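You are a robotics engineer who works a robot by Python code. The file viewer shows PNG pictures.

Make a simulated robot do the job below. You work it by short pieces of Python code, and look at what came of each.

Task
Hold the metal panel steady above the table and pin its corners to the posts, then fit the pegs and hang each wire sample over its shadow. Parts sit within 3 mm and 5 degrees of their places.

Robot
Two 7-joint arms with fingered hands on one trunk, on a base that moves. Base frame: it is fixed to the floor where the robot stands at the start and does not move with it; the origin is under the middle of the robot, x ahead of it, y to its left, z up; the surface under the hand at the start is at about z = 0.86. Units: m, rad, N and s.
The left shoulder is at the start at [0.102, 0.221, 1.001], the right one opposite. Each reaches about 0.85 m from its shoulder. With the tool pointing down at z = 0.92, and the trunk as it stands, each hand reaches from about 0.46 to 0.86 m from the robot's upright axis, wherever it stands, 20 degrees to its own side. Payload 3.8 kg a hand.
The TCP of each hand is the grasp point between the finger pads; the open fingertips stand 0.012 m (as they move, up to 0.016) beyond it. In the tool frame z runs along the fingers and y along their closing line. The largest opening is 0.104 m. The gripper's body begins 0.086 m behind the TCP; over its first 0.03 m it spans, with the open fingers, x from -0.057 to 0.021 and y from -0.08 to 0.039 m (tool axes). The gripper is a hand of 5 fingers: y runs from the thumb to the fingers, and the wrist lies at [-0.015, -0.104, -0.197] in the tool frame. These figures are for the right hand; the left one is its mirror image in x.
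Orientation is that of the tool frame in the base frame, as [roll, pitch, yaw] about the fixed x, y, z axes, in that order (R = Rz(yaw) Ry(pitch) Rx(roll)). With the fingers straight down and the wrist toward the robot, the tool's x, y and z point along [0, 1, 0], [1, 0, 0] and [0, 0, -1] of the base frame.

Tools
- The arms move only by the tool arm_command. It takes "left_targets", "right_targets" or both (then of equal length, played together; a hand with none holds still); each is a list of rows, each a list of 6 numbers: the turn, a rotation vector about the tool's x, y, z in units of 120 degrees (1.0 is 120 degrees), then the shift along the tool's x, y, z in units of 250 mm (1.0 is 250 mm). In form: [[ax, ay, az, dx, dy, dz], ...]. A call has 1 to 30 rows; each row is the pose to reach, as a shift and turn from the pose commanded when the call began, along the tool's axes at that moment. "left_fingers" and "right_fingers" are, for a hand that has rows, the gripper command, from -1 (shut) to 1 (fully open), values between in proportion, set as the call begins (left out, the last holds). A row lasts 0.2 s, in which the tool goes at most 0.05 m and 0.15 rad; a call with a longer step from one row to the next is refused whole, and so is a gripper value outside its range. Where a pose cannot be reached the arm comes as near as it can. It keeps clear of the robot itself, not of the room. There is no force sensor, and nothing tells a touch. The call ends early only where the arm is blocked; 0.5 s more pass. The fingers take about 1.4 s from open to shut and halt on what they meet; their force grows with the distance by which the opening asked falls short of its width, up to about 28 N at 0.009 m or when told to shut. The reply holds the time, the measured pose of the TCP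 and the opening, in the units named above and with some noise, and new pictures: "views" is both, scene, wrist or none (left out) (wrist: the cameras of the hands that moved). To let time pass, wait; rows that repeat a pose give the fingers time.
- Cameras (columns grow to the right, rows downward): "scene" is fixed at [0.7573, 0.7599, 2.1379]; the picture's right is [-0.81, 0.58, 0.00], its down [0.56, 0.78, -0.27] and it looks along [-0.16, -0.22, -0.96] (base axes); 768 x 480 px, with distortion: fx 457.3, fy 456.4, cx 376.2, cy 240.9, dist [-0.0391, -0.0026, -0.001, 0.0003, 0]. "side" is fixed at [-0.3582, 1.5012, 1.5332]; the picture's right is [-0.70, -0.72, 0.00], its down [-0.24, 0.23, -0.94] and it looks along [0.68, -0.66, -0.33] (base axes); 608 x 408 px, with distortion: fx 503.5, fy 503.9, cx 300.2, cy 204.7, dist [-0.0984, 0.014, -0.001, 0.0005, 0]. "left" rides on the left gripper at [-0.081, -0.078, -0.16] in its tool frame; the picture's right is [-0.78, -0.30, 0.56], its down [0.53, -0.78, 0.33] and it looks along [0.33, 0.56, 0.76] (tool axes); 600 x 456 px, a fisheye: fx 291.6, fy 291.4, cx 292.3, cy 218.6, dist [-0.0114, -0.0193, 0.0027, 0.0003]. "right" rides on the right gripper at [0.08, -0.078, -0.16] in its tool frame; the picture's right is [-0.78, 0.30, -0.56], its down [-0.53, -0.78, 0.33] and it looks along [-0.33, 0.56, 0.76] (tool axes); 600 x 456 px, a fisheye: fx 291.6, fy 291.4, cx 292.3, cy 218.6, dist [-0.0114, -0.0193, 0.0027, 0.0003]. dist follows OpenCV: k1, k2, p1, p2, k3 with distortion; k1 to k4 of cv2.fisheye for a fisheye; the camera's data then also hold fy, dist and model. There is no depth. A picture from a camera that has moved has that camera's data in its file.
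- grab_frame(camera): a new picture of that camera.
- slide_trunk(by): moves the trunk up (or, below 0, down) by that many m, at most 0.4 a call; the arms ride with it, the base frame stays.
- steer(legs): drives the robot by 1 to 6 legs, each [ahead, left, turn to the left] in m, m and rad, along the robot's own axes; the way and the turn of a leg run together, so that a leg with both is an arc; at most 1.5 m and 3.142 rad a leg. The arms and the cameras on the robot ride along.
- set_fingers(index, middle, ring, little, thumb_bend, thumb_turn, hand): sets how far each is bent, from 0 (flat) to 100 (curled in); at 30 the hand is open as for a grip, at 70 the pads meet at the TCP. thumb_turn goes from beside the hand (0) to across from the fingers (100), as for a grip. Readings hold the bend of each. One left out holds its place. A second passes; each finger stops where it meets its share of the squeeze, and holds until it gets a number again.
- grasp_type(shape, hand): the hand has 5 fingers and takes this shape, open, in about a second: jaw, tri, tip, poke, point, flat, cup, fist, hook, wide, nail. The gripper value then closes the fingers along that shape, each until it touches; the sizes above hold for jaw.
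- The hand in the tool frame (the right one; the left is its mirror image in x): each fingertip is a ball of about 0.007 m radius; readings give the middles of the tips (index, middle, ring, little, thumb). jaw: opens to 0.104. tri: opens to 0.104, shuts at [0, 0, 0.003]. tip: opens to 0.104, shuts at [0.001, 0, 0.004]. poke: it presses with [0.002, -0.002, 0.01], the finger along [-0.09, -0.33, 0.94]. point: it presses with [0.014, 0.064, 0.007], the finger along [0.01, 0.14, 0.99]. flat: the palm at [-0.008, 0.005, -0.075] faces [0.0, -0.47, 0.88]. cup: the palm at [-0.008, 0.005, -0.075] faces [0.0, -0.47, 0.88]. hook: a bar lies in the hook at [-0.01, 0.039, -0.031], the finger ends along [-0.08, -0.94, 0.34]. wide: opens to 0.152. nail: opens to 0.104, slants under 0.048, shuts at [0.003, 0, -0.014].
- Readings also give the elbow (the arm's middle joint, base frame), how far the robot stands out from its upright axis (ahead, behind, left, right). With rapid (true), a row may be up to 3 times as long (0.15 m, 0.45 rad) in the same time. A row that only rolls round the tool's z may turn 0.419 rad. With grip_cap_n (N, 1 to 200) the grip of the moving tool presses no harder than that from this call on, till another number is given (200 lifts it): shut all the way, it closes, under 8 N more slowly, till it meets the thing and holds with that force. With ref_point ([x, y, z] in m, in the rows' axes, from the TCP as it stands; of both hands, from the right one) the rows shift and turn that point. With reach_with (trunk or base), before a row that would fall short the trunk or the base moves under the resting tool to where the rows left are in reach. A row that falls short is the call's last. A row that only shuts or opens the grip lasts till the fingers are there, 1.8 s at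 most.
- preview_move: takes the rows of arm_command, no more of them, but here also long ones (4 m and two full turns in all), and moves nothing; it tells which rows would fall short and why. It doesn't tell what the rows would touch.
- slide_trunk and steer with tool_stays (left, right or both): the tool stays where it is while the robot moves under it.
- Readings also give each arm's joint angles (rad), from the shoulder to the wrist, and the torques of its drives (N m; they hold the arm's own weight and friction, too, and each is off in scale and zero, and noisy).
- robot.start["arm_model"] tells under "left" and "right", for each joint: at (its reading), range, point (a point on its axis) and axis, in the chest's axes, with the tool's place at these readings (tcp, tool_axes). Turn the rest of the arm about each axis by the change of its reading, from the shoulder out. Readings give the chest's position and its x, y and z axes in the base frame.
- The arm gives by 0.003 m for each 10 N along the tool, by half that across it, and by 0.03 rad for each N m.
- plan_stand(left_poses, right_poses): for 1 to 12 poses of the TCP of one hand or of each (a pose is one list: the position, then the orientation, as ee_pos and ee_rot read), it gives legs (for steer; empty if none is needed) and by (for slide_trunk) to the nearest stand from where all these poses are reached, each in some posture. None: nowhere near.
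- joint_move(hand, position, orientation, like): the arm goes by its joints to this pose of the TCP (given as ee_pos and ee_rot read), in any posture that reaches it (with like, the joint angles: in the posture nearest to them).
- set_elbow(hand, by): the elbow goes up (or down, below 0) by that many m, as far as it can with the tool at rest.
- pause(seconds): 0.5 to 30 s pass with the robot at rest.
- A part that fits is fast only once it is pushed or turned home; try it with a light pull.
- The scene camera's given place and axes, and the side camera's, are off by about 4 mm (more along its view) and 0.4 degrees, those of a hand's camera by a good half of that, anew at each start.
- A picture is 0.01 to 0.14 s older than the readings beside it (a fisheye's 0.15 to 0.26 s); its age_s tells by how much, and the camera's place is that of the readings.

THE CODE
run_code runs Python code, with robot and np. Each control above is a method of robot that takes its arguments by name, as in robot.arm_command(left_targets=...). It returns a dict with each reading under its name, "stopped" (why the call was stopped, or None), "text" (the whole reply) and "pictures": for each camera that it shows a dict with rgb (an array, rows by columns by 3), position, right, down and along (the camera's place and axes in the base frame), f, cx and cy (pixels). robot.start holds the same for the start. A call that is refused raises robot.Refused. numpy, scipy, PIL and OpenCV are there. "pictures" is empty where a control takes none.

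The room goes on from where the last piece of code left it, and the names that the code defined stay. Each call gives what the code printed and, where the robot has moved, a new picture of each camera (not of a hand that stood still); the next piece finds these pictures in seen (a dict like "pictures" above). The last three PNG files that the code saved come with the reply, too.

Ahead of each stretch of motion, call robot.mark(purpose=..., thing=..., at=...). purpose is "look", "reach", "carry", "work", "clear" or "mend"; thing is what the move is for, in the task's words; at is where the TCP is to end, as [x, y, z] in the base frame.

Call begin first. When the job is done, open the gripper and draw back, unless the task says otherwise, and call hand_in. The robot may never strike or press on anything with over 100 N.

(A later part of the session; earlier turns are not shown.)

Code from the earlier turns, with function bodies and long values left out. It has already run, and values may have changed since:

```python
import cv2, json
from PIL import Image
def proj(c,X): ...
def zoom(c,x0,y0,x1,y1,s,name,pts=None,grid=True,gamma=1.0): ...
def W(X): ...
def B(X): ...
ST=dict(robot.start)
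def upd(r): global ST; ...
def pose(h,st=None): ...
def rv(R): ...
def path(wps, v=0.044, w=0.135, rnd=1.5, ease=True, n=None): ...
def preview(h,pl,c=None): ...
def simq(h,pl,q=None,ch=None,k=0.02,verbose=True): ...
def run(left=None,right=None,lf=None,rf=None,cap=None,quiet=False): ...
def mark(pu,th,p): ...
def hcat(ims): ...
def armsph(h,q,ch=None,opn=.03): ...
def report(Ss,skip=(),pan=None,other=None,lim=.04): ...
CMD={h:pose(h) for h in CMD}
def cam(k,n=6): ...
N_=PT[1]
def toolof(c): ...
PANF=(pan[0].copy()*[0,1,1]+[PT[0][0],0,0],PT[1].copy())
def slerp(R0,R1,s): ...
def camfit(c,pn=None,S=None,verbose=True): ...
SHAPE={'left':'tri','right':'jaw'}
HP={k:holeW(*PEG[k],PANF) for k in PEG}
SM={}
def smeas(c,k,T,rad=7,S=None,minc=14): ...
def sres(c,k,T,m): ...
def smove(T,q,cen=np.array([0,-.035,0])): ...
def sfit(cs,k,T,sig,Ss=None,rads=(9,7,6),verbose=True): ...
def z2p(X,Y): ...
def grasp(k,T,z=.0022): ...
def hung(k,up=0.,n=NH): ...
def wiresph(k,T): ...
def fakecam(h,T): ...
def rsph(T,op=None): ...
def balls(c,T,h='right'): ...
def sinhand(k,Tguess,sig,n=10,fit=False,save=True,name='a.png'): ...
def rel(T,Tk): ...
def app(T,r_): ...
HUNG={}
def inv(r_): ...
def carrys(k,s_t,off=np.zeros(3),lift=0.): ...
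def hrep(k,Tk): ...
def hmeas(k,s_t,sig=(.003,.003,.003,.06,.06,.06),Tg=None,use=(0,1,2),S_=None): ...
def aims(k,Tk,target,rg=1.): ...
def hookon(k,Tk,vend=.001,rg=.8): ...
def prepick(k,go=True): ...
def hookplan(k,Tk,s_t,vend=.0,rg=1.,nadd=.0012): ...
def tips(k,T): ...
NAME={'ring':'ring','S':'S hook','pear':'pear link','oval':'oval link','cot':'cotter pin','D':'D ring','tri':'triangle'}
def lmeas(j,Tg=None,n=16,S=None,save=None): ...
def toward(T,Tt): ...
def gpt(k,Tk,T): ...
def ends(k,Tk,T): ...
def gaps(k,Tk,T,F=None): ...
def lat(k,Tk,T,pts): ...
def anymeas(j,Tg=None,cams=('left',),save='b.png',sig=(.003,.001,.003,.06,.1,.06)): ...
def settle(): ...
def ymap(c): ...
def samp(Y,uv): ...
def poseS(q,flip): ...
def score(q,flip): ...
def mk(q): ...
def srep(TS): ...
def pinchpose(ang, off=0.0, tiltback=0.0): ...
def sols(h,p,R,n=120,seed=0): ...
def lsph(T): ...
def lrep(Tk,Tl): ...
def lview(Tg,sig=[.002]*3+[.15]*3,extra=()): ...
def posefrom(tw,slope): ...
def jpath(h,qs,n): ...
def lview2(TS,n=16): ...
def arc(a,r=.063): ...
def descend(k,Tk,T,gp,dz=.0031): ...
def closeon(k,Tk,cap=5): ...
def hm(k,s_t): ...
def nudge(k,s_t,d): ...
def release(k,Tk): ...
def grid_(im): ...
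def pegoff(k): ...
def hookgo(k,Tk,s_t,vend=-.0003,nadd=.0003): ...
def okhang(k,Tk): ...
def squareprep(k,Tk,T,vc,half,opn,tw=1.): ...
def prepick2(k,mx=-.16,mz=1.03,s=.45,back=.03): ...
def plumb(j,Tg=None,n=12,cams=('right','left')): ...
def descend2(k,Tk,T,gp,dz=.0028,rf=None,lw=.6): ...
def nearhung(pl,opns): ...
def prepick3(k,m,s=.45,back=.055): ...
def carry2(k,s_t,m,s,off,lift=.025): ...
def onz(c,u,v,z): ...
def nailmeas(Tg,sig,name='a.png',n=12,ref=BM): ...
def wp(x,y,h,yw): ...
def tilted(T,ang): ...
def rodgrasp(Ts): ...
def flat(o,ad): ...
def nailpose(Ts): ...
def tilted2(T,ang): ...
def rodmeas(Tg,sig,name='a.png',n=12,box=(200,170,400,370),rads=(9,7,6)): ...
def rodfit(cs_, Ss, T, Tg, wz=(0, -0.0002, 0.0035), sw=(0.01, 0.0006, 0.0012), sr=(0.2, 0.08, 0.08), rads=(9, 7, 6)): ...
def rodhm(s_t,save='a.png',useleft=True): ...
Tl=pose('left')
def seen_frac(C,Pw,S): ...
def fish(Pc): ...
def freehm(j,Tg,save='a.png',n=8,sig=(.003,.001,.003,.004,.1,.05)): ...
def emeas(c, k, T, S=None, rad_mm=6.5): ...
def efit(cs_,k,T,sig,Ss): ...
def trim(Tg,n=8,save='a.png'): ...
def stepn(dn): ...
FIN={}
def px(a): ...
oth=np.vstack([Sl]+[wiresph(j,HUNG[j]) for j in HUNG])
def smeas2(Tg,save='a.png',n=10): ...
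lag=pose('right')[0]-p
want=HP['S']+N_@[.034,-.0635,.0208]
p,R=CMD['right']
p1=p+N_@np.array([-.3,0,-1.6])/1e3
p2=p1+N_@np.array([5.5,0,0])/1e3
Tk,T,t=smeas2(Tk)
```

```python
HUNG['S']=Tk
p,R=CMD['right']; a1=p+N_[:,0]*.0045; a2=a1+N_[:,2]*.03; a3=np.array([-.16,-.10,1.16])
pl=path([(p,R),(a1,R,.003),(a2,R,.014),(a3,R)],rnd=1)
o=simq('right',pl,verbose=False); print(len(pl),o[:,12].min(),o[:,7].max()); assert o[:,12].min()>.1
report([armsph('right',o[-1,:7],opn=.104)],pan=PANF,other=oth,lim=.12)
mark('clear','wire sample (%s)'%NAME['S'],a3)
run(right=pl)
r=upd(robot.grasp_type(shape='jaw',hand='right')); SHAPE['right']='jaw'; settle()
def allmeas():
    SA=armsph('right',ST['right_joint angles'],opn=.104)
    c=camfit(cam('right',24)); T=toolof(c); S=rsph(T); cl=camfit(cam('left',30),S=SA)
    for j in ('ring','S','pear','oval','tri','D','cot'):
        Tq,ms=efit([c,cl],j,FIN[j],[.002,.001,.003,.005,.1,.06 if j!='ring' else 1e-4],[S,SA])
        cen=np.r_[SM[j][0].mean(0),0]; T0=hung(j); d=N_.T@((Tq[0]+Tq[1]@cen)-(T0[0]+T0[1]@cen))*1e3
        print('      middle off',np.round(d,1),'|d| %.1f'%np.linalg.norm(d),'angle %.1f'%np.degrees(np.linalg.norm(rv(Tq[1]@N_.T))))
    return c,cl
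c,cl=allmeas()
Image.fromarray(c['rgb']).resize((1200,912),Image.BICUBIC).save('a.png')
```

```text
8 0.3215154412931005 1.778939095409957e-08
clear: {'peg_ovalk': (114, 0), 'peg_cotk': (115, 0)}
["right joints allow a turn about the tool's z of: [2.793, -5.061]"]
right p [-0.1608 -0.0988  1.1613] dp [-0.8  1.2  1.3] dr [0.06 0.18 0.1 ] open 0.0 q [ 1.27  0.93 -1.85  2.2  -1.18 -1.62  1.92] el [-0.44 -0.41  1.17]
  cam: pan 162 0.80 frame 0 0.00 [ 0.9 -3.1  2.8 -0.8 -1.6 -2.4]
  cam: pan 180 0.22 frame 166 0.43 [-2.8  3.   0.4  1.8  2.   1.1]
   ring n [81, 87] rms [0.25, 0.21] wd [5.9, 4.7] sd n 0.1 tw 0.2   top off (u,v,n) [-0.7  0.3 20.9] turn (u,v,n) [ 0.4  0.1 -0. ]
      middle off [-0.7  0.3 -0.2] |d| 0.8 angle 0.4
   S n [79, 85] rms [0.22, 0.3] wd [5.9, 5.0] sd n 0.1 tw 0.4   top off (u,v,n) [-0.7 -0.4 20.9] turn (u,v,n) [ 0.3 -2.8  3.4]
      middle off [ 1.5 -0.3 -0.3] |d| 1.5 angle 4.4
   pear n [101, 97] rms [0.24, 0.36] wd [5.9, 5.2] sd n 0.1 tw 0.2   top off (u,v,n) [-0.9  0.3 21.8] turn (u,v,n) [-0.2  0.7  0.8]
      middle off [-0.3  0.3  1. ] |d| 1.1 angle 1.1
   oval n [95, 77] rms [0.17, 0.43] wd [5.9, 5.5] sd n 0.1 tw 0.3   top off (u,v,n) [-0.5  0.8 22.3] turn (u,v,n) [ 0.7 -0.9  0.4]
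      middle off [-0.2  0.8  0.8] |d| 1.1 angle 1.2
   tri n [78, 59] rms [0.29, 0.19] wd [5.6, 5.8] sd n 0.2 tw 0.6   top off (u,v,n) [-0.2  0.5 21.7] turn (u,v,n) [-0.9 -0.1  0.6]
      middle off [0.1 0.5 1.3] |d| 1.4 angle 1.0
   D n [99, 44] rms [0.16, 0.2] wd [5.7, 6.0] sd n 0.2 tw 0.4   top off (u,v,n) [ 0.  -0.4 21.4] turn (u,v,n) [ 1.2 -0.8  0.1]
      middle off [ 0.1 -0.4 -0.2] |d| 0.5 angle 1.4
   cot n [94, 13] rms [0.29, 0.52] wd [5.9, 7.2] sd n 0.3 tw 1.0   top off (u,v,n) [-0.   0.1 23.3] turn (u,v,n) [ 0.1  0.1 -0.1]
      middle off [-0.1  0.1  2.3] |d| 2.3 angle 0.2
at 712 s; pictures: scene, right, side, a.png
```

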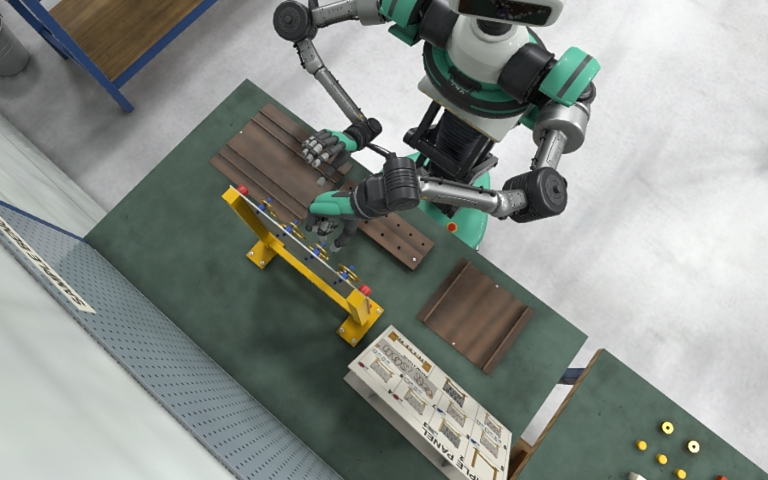

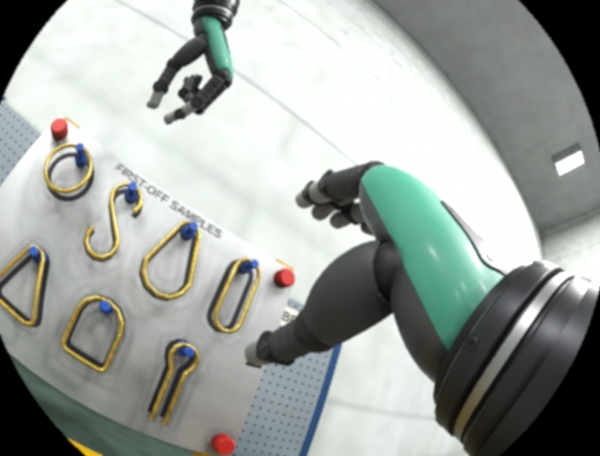

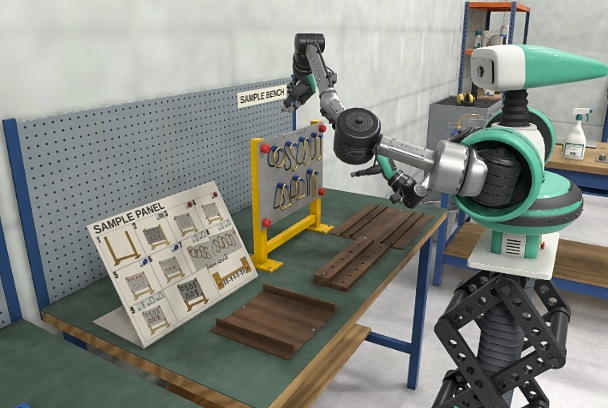

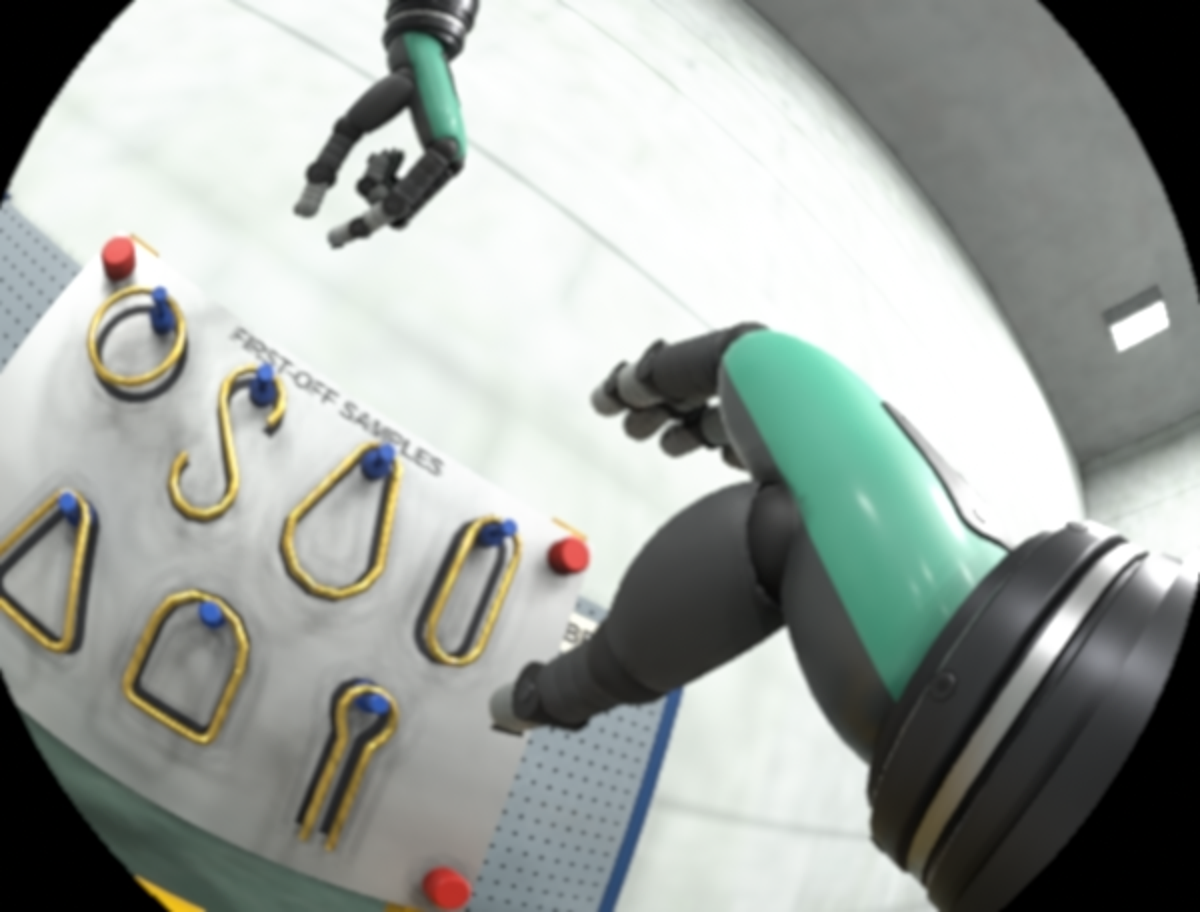

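```python
p,R=CMD['left']; pe=np.array([-.16,.29,1.29]); Re=slerp(R,Tl[1],.8)
pl=path([(p,R),(p*.5+pe*.5+[-.015,0,.025],slerp(R,Re,.5)),(pe,Re)]); o=simq('left',pl,verbose=False); print(len(pl),o[:,12].min(),o[:,7].max())
SA=armsph('right',ST['right_joint angles'],opn=.104)
report([armsph('left',q[:7],opn=.104) for q in o],pan=PANF,other=np.vstack([SA]+[wiresph(j,HUNG[j]) for j in HUNG]),lim=.1); preview('left',pl)
assert o[:,12].min()>.1 and o[:,7].max()<.002
mark('clear','metal panel',pe)
run(left=pl,lf=1,cap=200); upd(robot.pause(seconds=2.0))
print(ST['left_opening'],ST['right_opening'])
c,cl=allmeas()
cs=cam('side',16); cc=cam('scene',16)
Image.fromarray(hcat([zoom(cs,240,110,345,275,5.5,None),zoom(cc,205,170,400,350,5.04,None)])).save('a.png')
Image.fromarray(cl['rgb']).resize((1200,912),Image.BICUBIC).save('b.png')
```

```text
8 0.20463585580289623 2.6208681610811837e-08
clear: {'panel': (61, 0), 'arm': (76, 0), 'peg_Sk': (77, 0), 'peg_S': (78, 0), 'postL': (82, 0), 'pinTL': (91, 0), 'peg_ringk': (94, 2), 'peg_pear': (96, 0), 'peg_peark': (97, 0)}
every row is in reach
left fingertips at the last pose, as now bent (base frame): [[0.524, 0.69, 1.283], [0.476, 0.679, 1.307], [0.472, 0.673, 1.325], [0.47, 0.669, 1.337], [0.511, 0.715, 1.294]]
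["left joints allow a turn about the tool's z of: [3.142, -0.349]"]
left p [-0.1603  0.2901  1.2881] dp [-0.3  0.1 -1.9] dr [ 0.    0.09 -0.06] open 0.104 q [ 1.34  1.55 -0.83  2.31  1.36 -0.8  -1.23] el [-0.6   0.54  1.26]
0.104 0.1009
  cam: pan 169 0.87 frame 0 0.00 [ 0.5 -3.7  2.4 -1.7 -0.6 -4. ]
  cam: pan 197 0.18 frame 204 0.51 [-2.1  3.3  1.9  4.8  5.   0.3]
   ring n [81, 87] rms [0.25, 0.23] wd [5.9, 6.2] sd n 0.1 tw 0.2   top off (u,v,n) [-1.   0.1 21.2] turn (u,v,n) [ 0.2  0.4 -0. ]
      middle off [-1.   0.1  0.1] |d| 1.0 angle 0.5
   S n [79, 77] rms [0.24, 0.22] wd [5.9, 6.8] sd n 0.1 tw 0.6   top off (u,v,n) [-0.7 -0.5 20.9] turn (u,v,n) [ 0.6 -2.6  3.1]
      middle off [ 1.4 -0.4 -0.5] |d| 1.5 angle 4.1
   pear n [101, 96] rms [0.2, 0.27] wd [5.9, 7.2] sd n 0.1 tw 0.3   top off (u,v,n) [-0.9  0.5 21.8] turn (u,v,n) [-0.   1.1  0.7]
      middle off [-0.4  0.5  0.8] |d| 1.0 angle 1.3
   oval n [95, 86] rms [0.16, 0.31] wd [5.9, 7.7] sd n 0.1 tw 0.3   top off (u,v,n) [-0.4  1.  22. ] turn (u,v,n) [ 0.7 -0.8  0.4]
      middle off [-0.1  1.   0.6] |d| 1.1 angle 1.1
   tri n [77, 89] rms [0.24, 0.12] wd [5.6, 6.5] sd n 0.1 tw 0.2   top off (u,v,n) [-0.1  0.4 21.9] turn (u,v,n) [-0.9  0.6  0.2]
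      middle off [-0.   0.4  1.4] |d| 1.5 angle 1.1
   D n [99, 81] rms [0.16, 0.22] wd [5.6, 7.2] sd n 0.1 tw 0.3   top off (u,v,n) [-0.1 -0.5 21.3] turn (u,v,n) [ 0.1 -0.4  0.2]
      middle off [-0.  -0.5  0.2] |d| 0.5 angle 0.5
   cot n [94, 15] rms [0.28, 0.26] wd [5.9, 8.1] sd n 0.3 tw 0.8   top off (u,v,n) [-0.1  0.1 23.3] turn (u,v,n) [ 0.2  1.2 -0. ]
      middle off [-0.1  0.1  2.2] |d| 2.2 angle 1.2
at 716 s; pictures: scene, left, side, a.png, b.png
```

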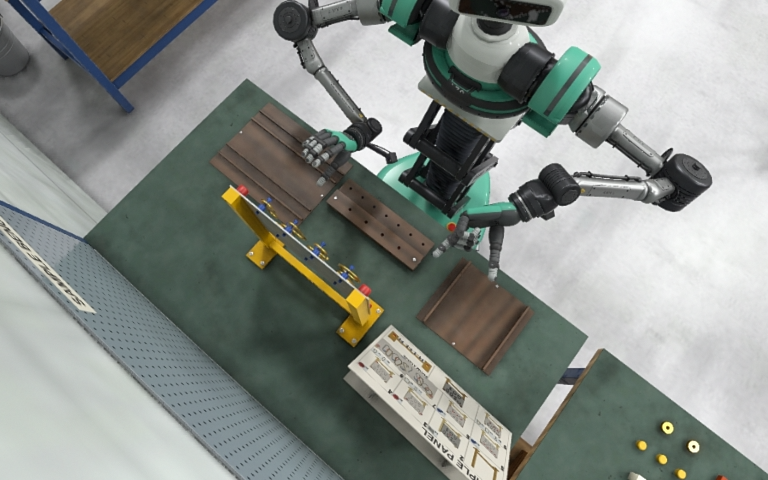

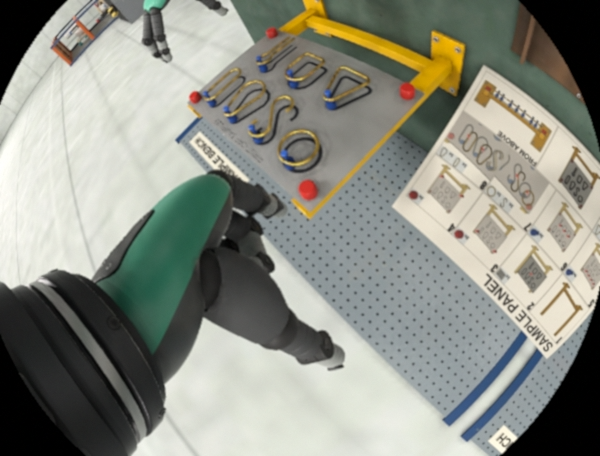

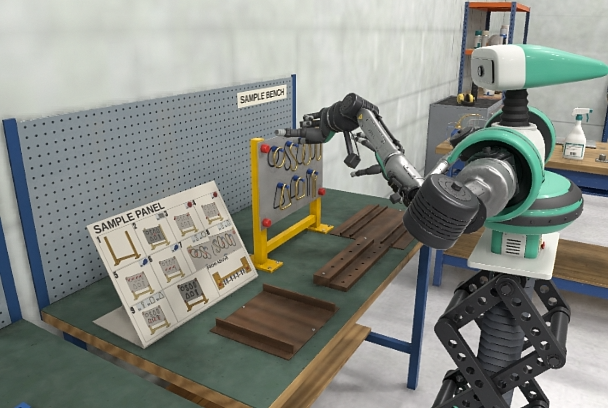

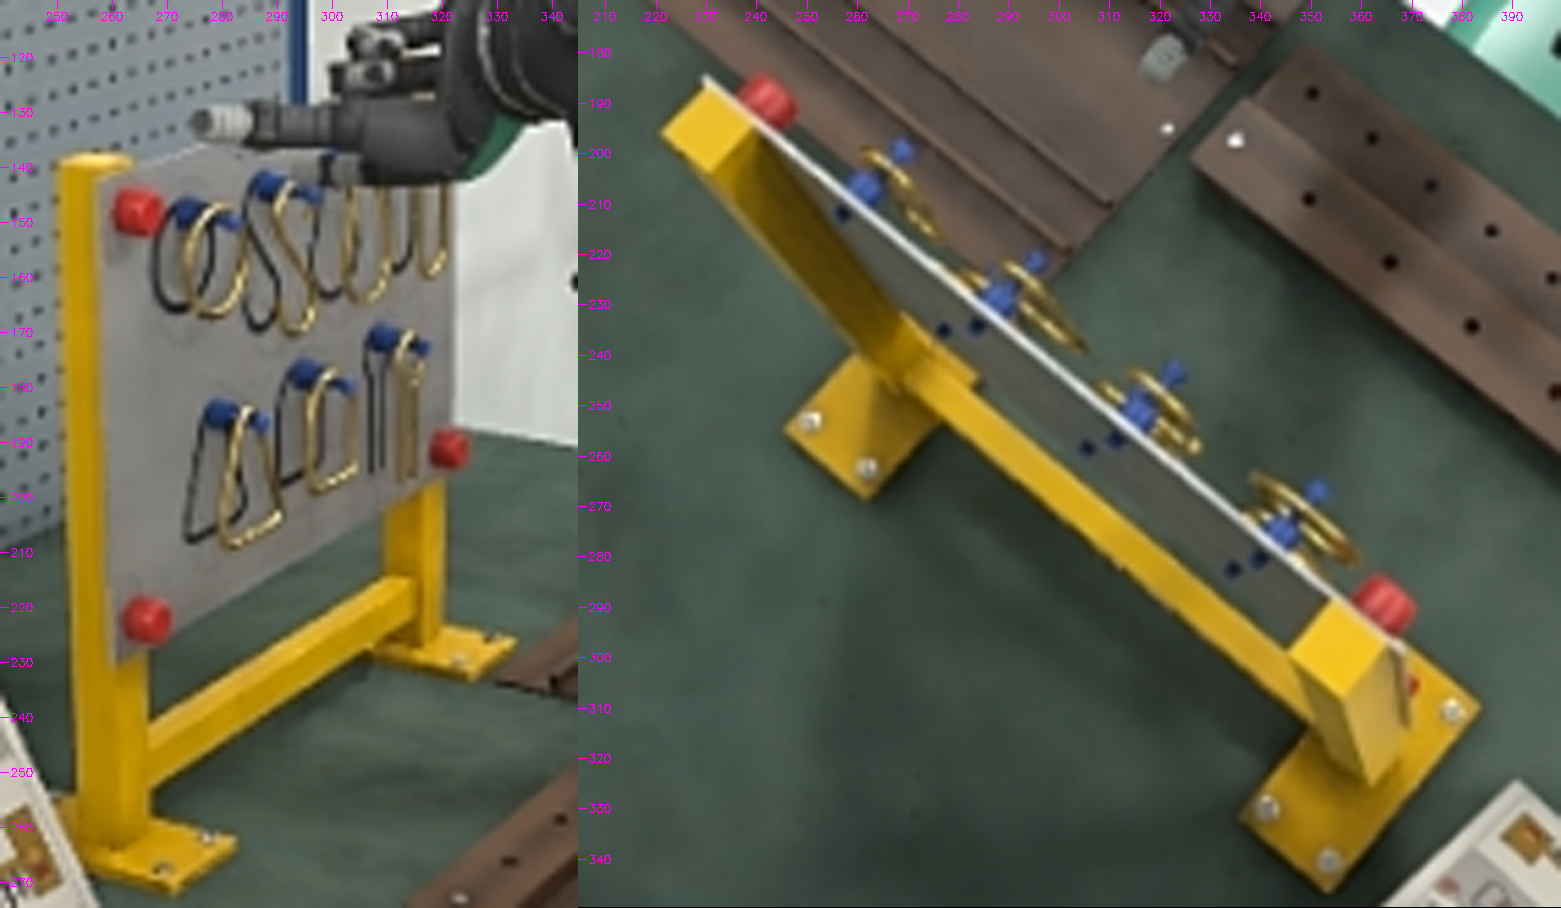

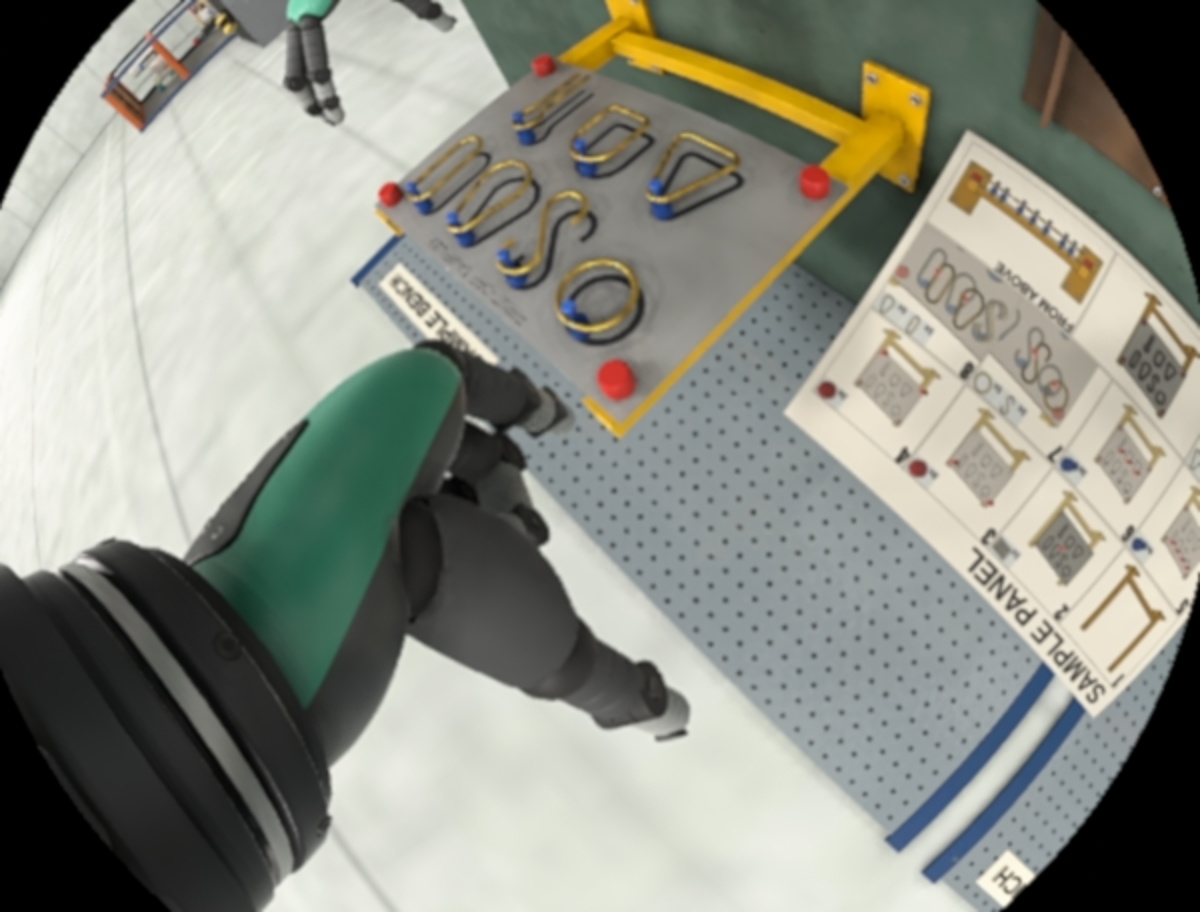

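```python
def legdepth(c_,j,vs,uc,half,n0=21.):
    # lateral (u) centre of the wire's chroma and of the shadow's darkness, both mapped on the panel plane
    C=N_.T@(W(c_['position'])-HP[j]); out=[]
    us=np.arange(-.045,.045,.00025)
    for v in vs:
        # row through the shadow
        def row(vv,n):
            Pw=HP[j]+(N_@np.c_[us+uc,np.full(len(us),vv),np.full(len(us),n)].T).T; uv=proj(c_,B(Pw)).astype(np.float32)
            return cv2.remap(c_['rgbf'].astype(np.float32),uv[None,:,0],uv[None,:,1],cv2.INTER_CUBIC)[0]
        a=row(v,n0/1e3); y=(a[:,0]+a[:,1])/2-a[:,2]; m=np.abs(us)<half; y=np.clip(y-np.median(np.r_[y[(np.abs(us)>half)&(np.abs(us)<half+.004)]]),0,None)*m
        b=row(v,0); g=b[:,2]; bg=np.percentile(g[np.abs(us)<half+.006],85); d=np.clip(bg-g,0,None)*m*(((b[:,0]+b[:,1])/2-b[:,2])<14)
        out.append([(y*us).sum()/y.sum(),(d*us).sum()/d.sum()])
    o=np.array(out).mean(0); du=o[0]-o[1]; tan=(uc-C[0])/C[2]
    print(j,'wire %.2f shadow %.2f tan %.2f -> n %.1f'%(o[0]*1e3,o[1]*1e3,tan,n0+du*1e3/tan))
cs=cam('side',40); cl=camfit(cam('left',40),S=SA,verbose=False)
for c_ in (cs,cl):
    legdepth(c_,'cot',np.arange(-.07,-.035,.004),0,.0145)
ims=[]
for j in ('cot','D','tri','oval'):
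    pts=np.array([HP[j]+N_[:,2]*n for n in (0,.012,.021,.030,.034)]); uv=proj(cl,B(pts)); u,v=uv[2]
    top=proj(cl,B(np.array([HP[j]+N_@[0,.0052,n] for n in (.018,.021,.024)])))
    ims.append(zoom(cl,u-16,v-16,u+16,v+16,13,None,np.r_[uv,top]))
Image.fromarray(hcat(ims)).save('a.png')
```

```text
cot wire 0.76 shadow -0.04 tan 1.78 -> n 21.4
cot wire 0.36 shadow 0.09 tan 1.29 -> n 21.2
at 716 s; pictures: a.png
```

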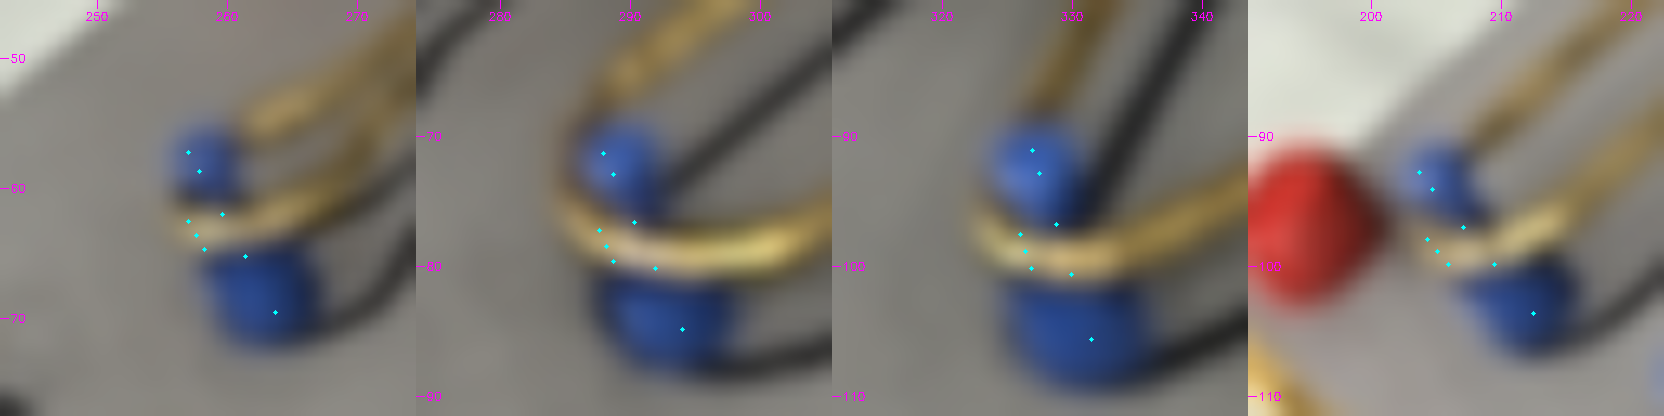

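Request:
hand_in()

```text
Handed in.
```

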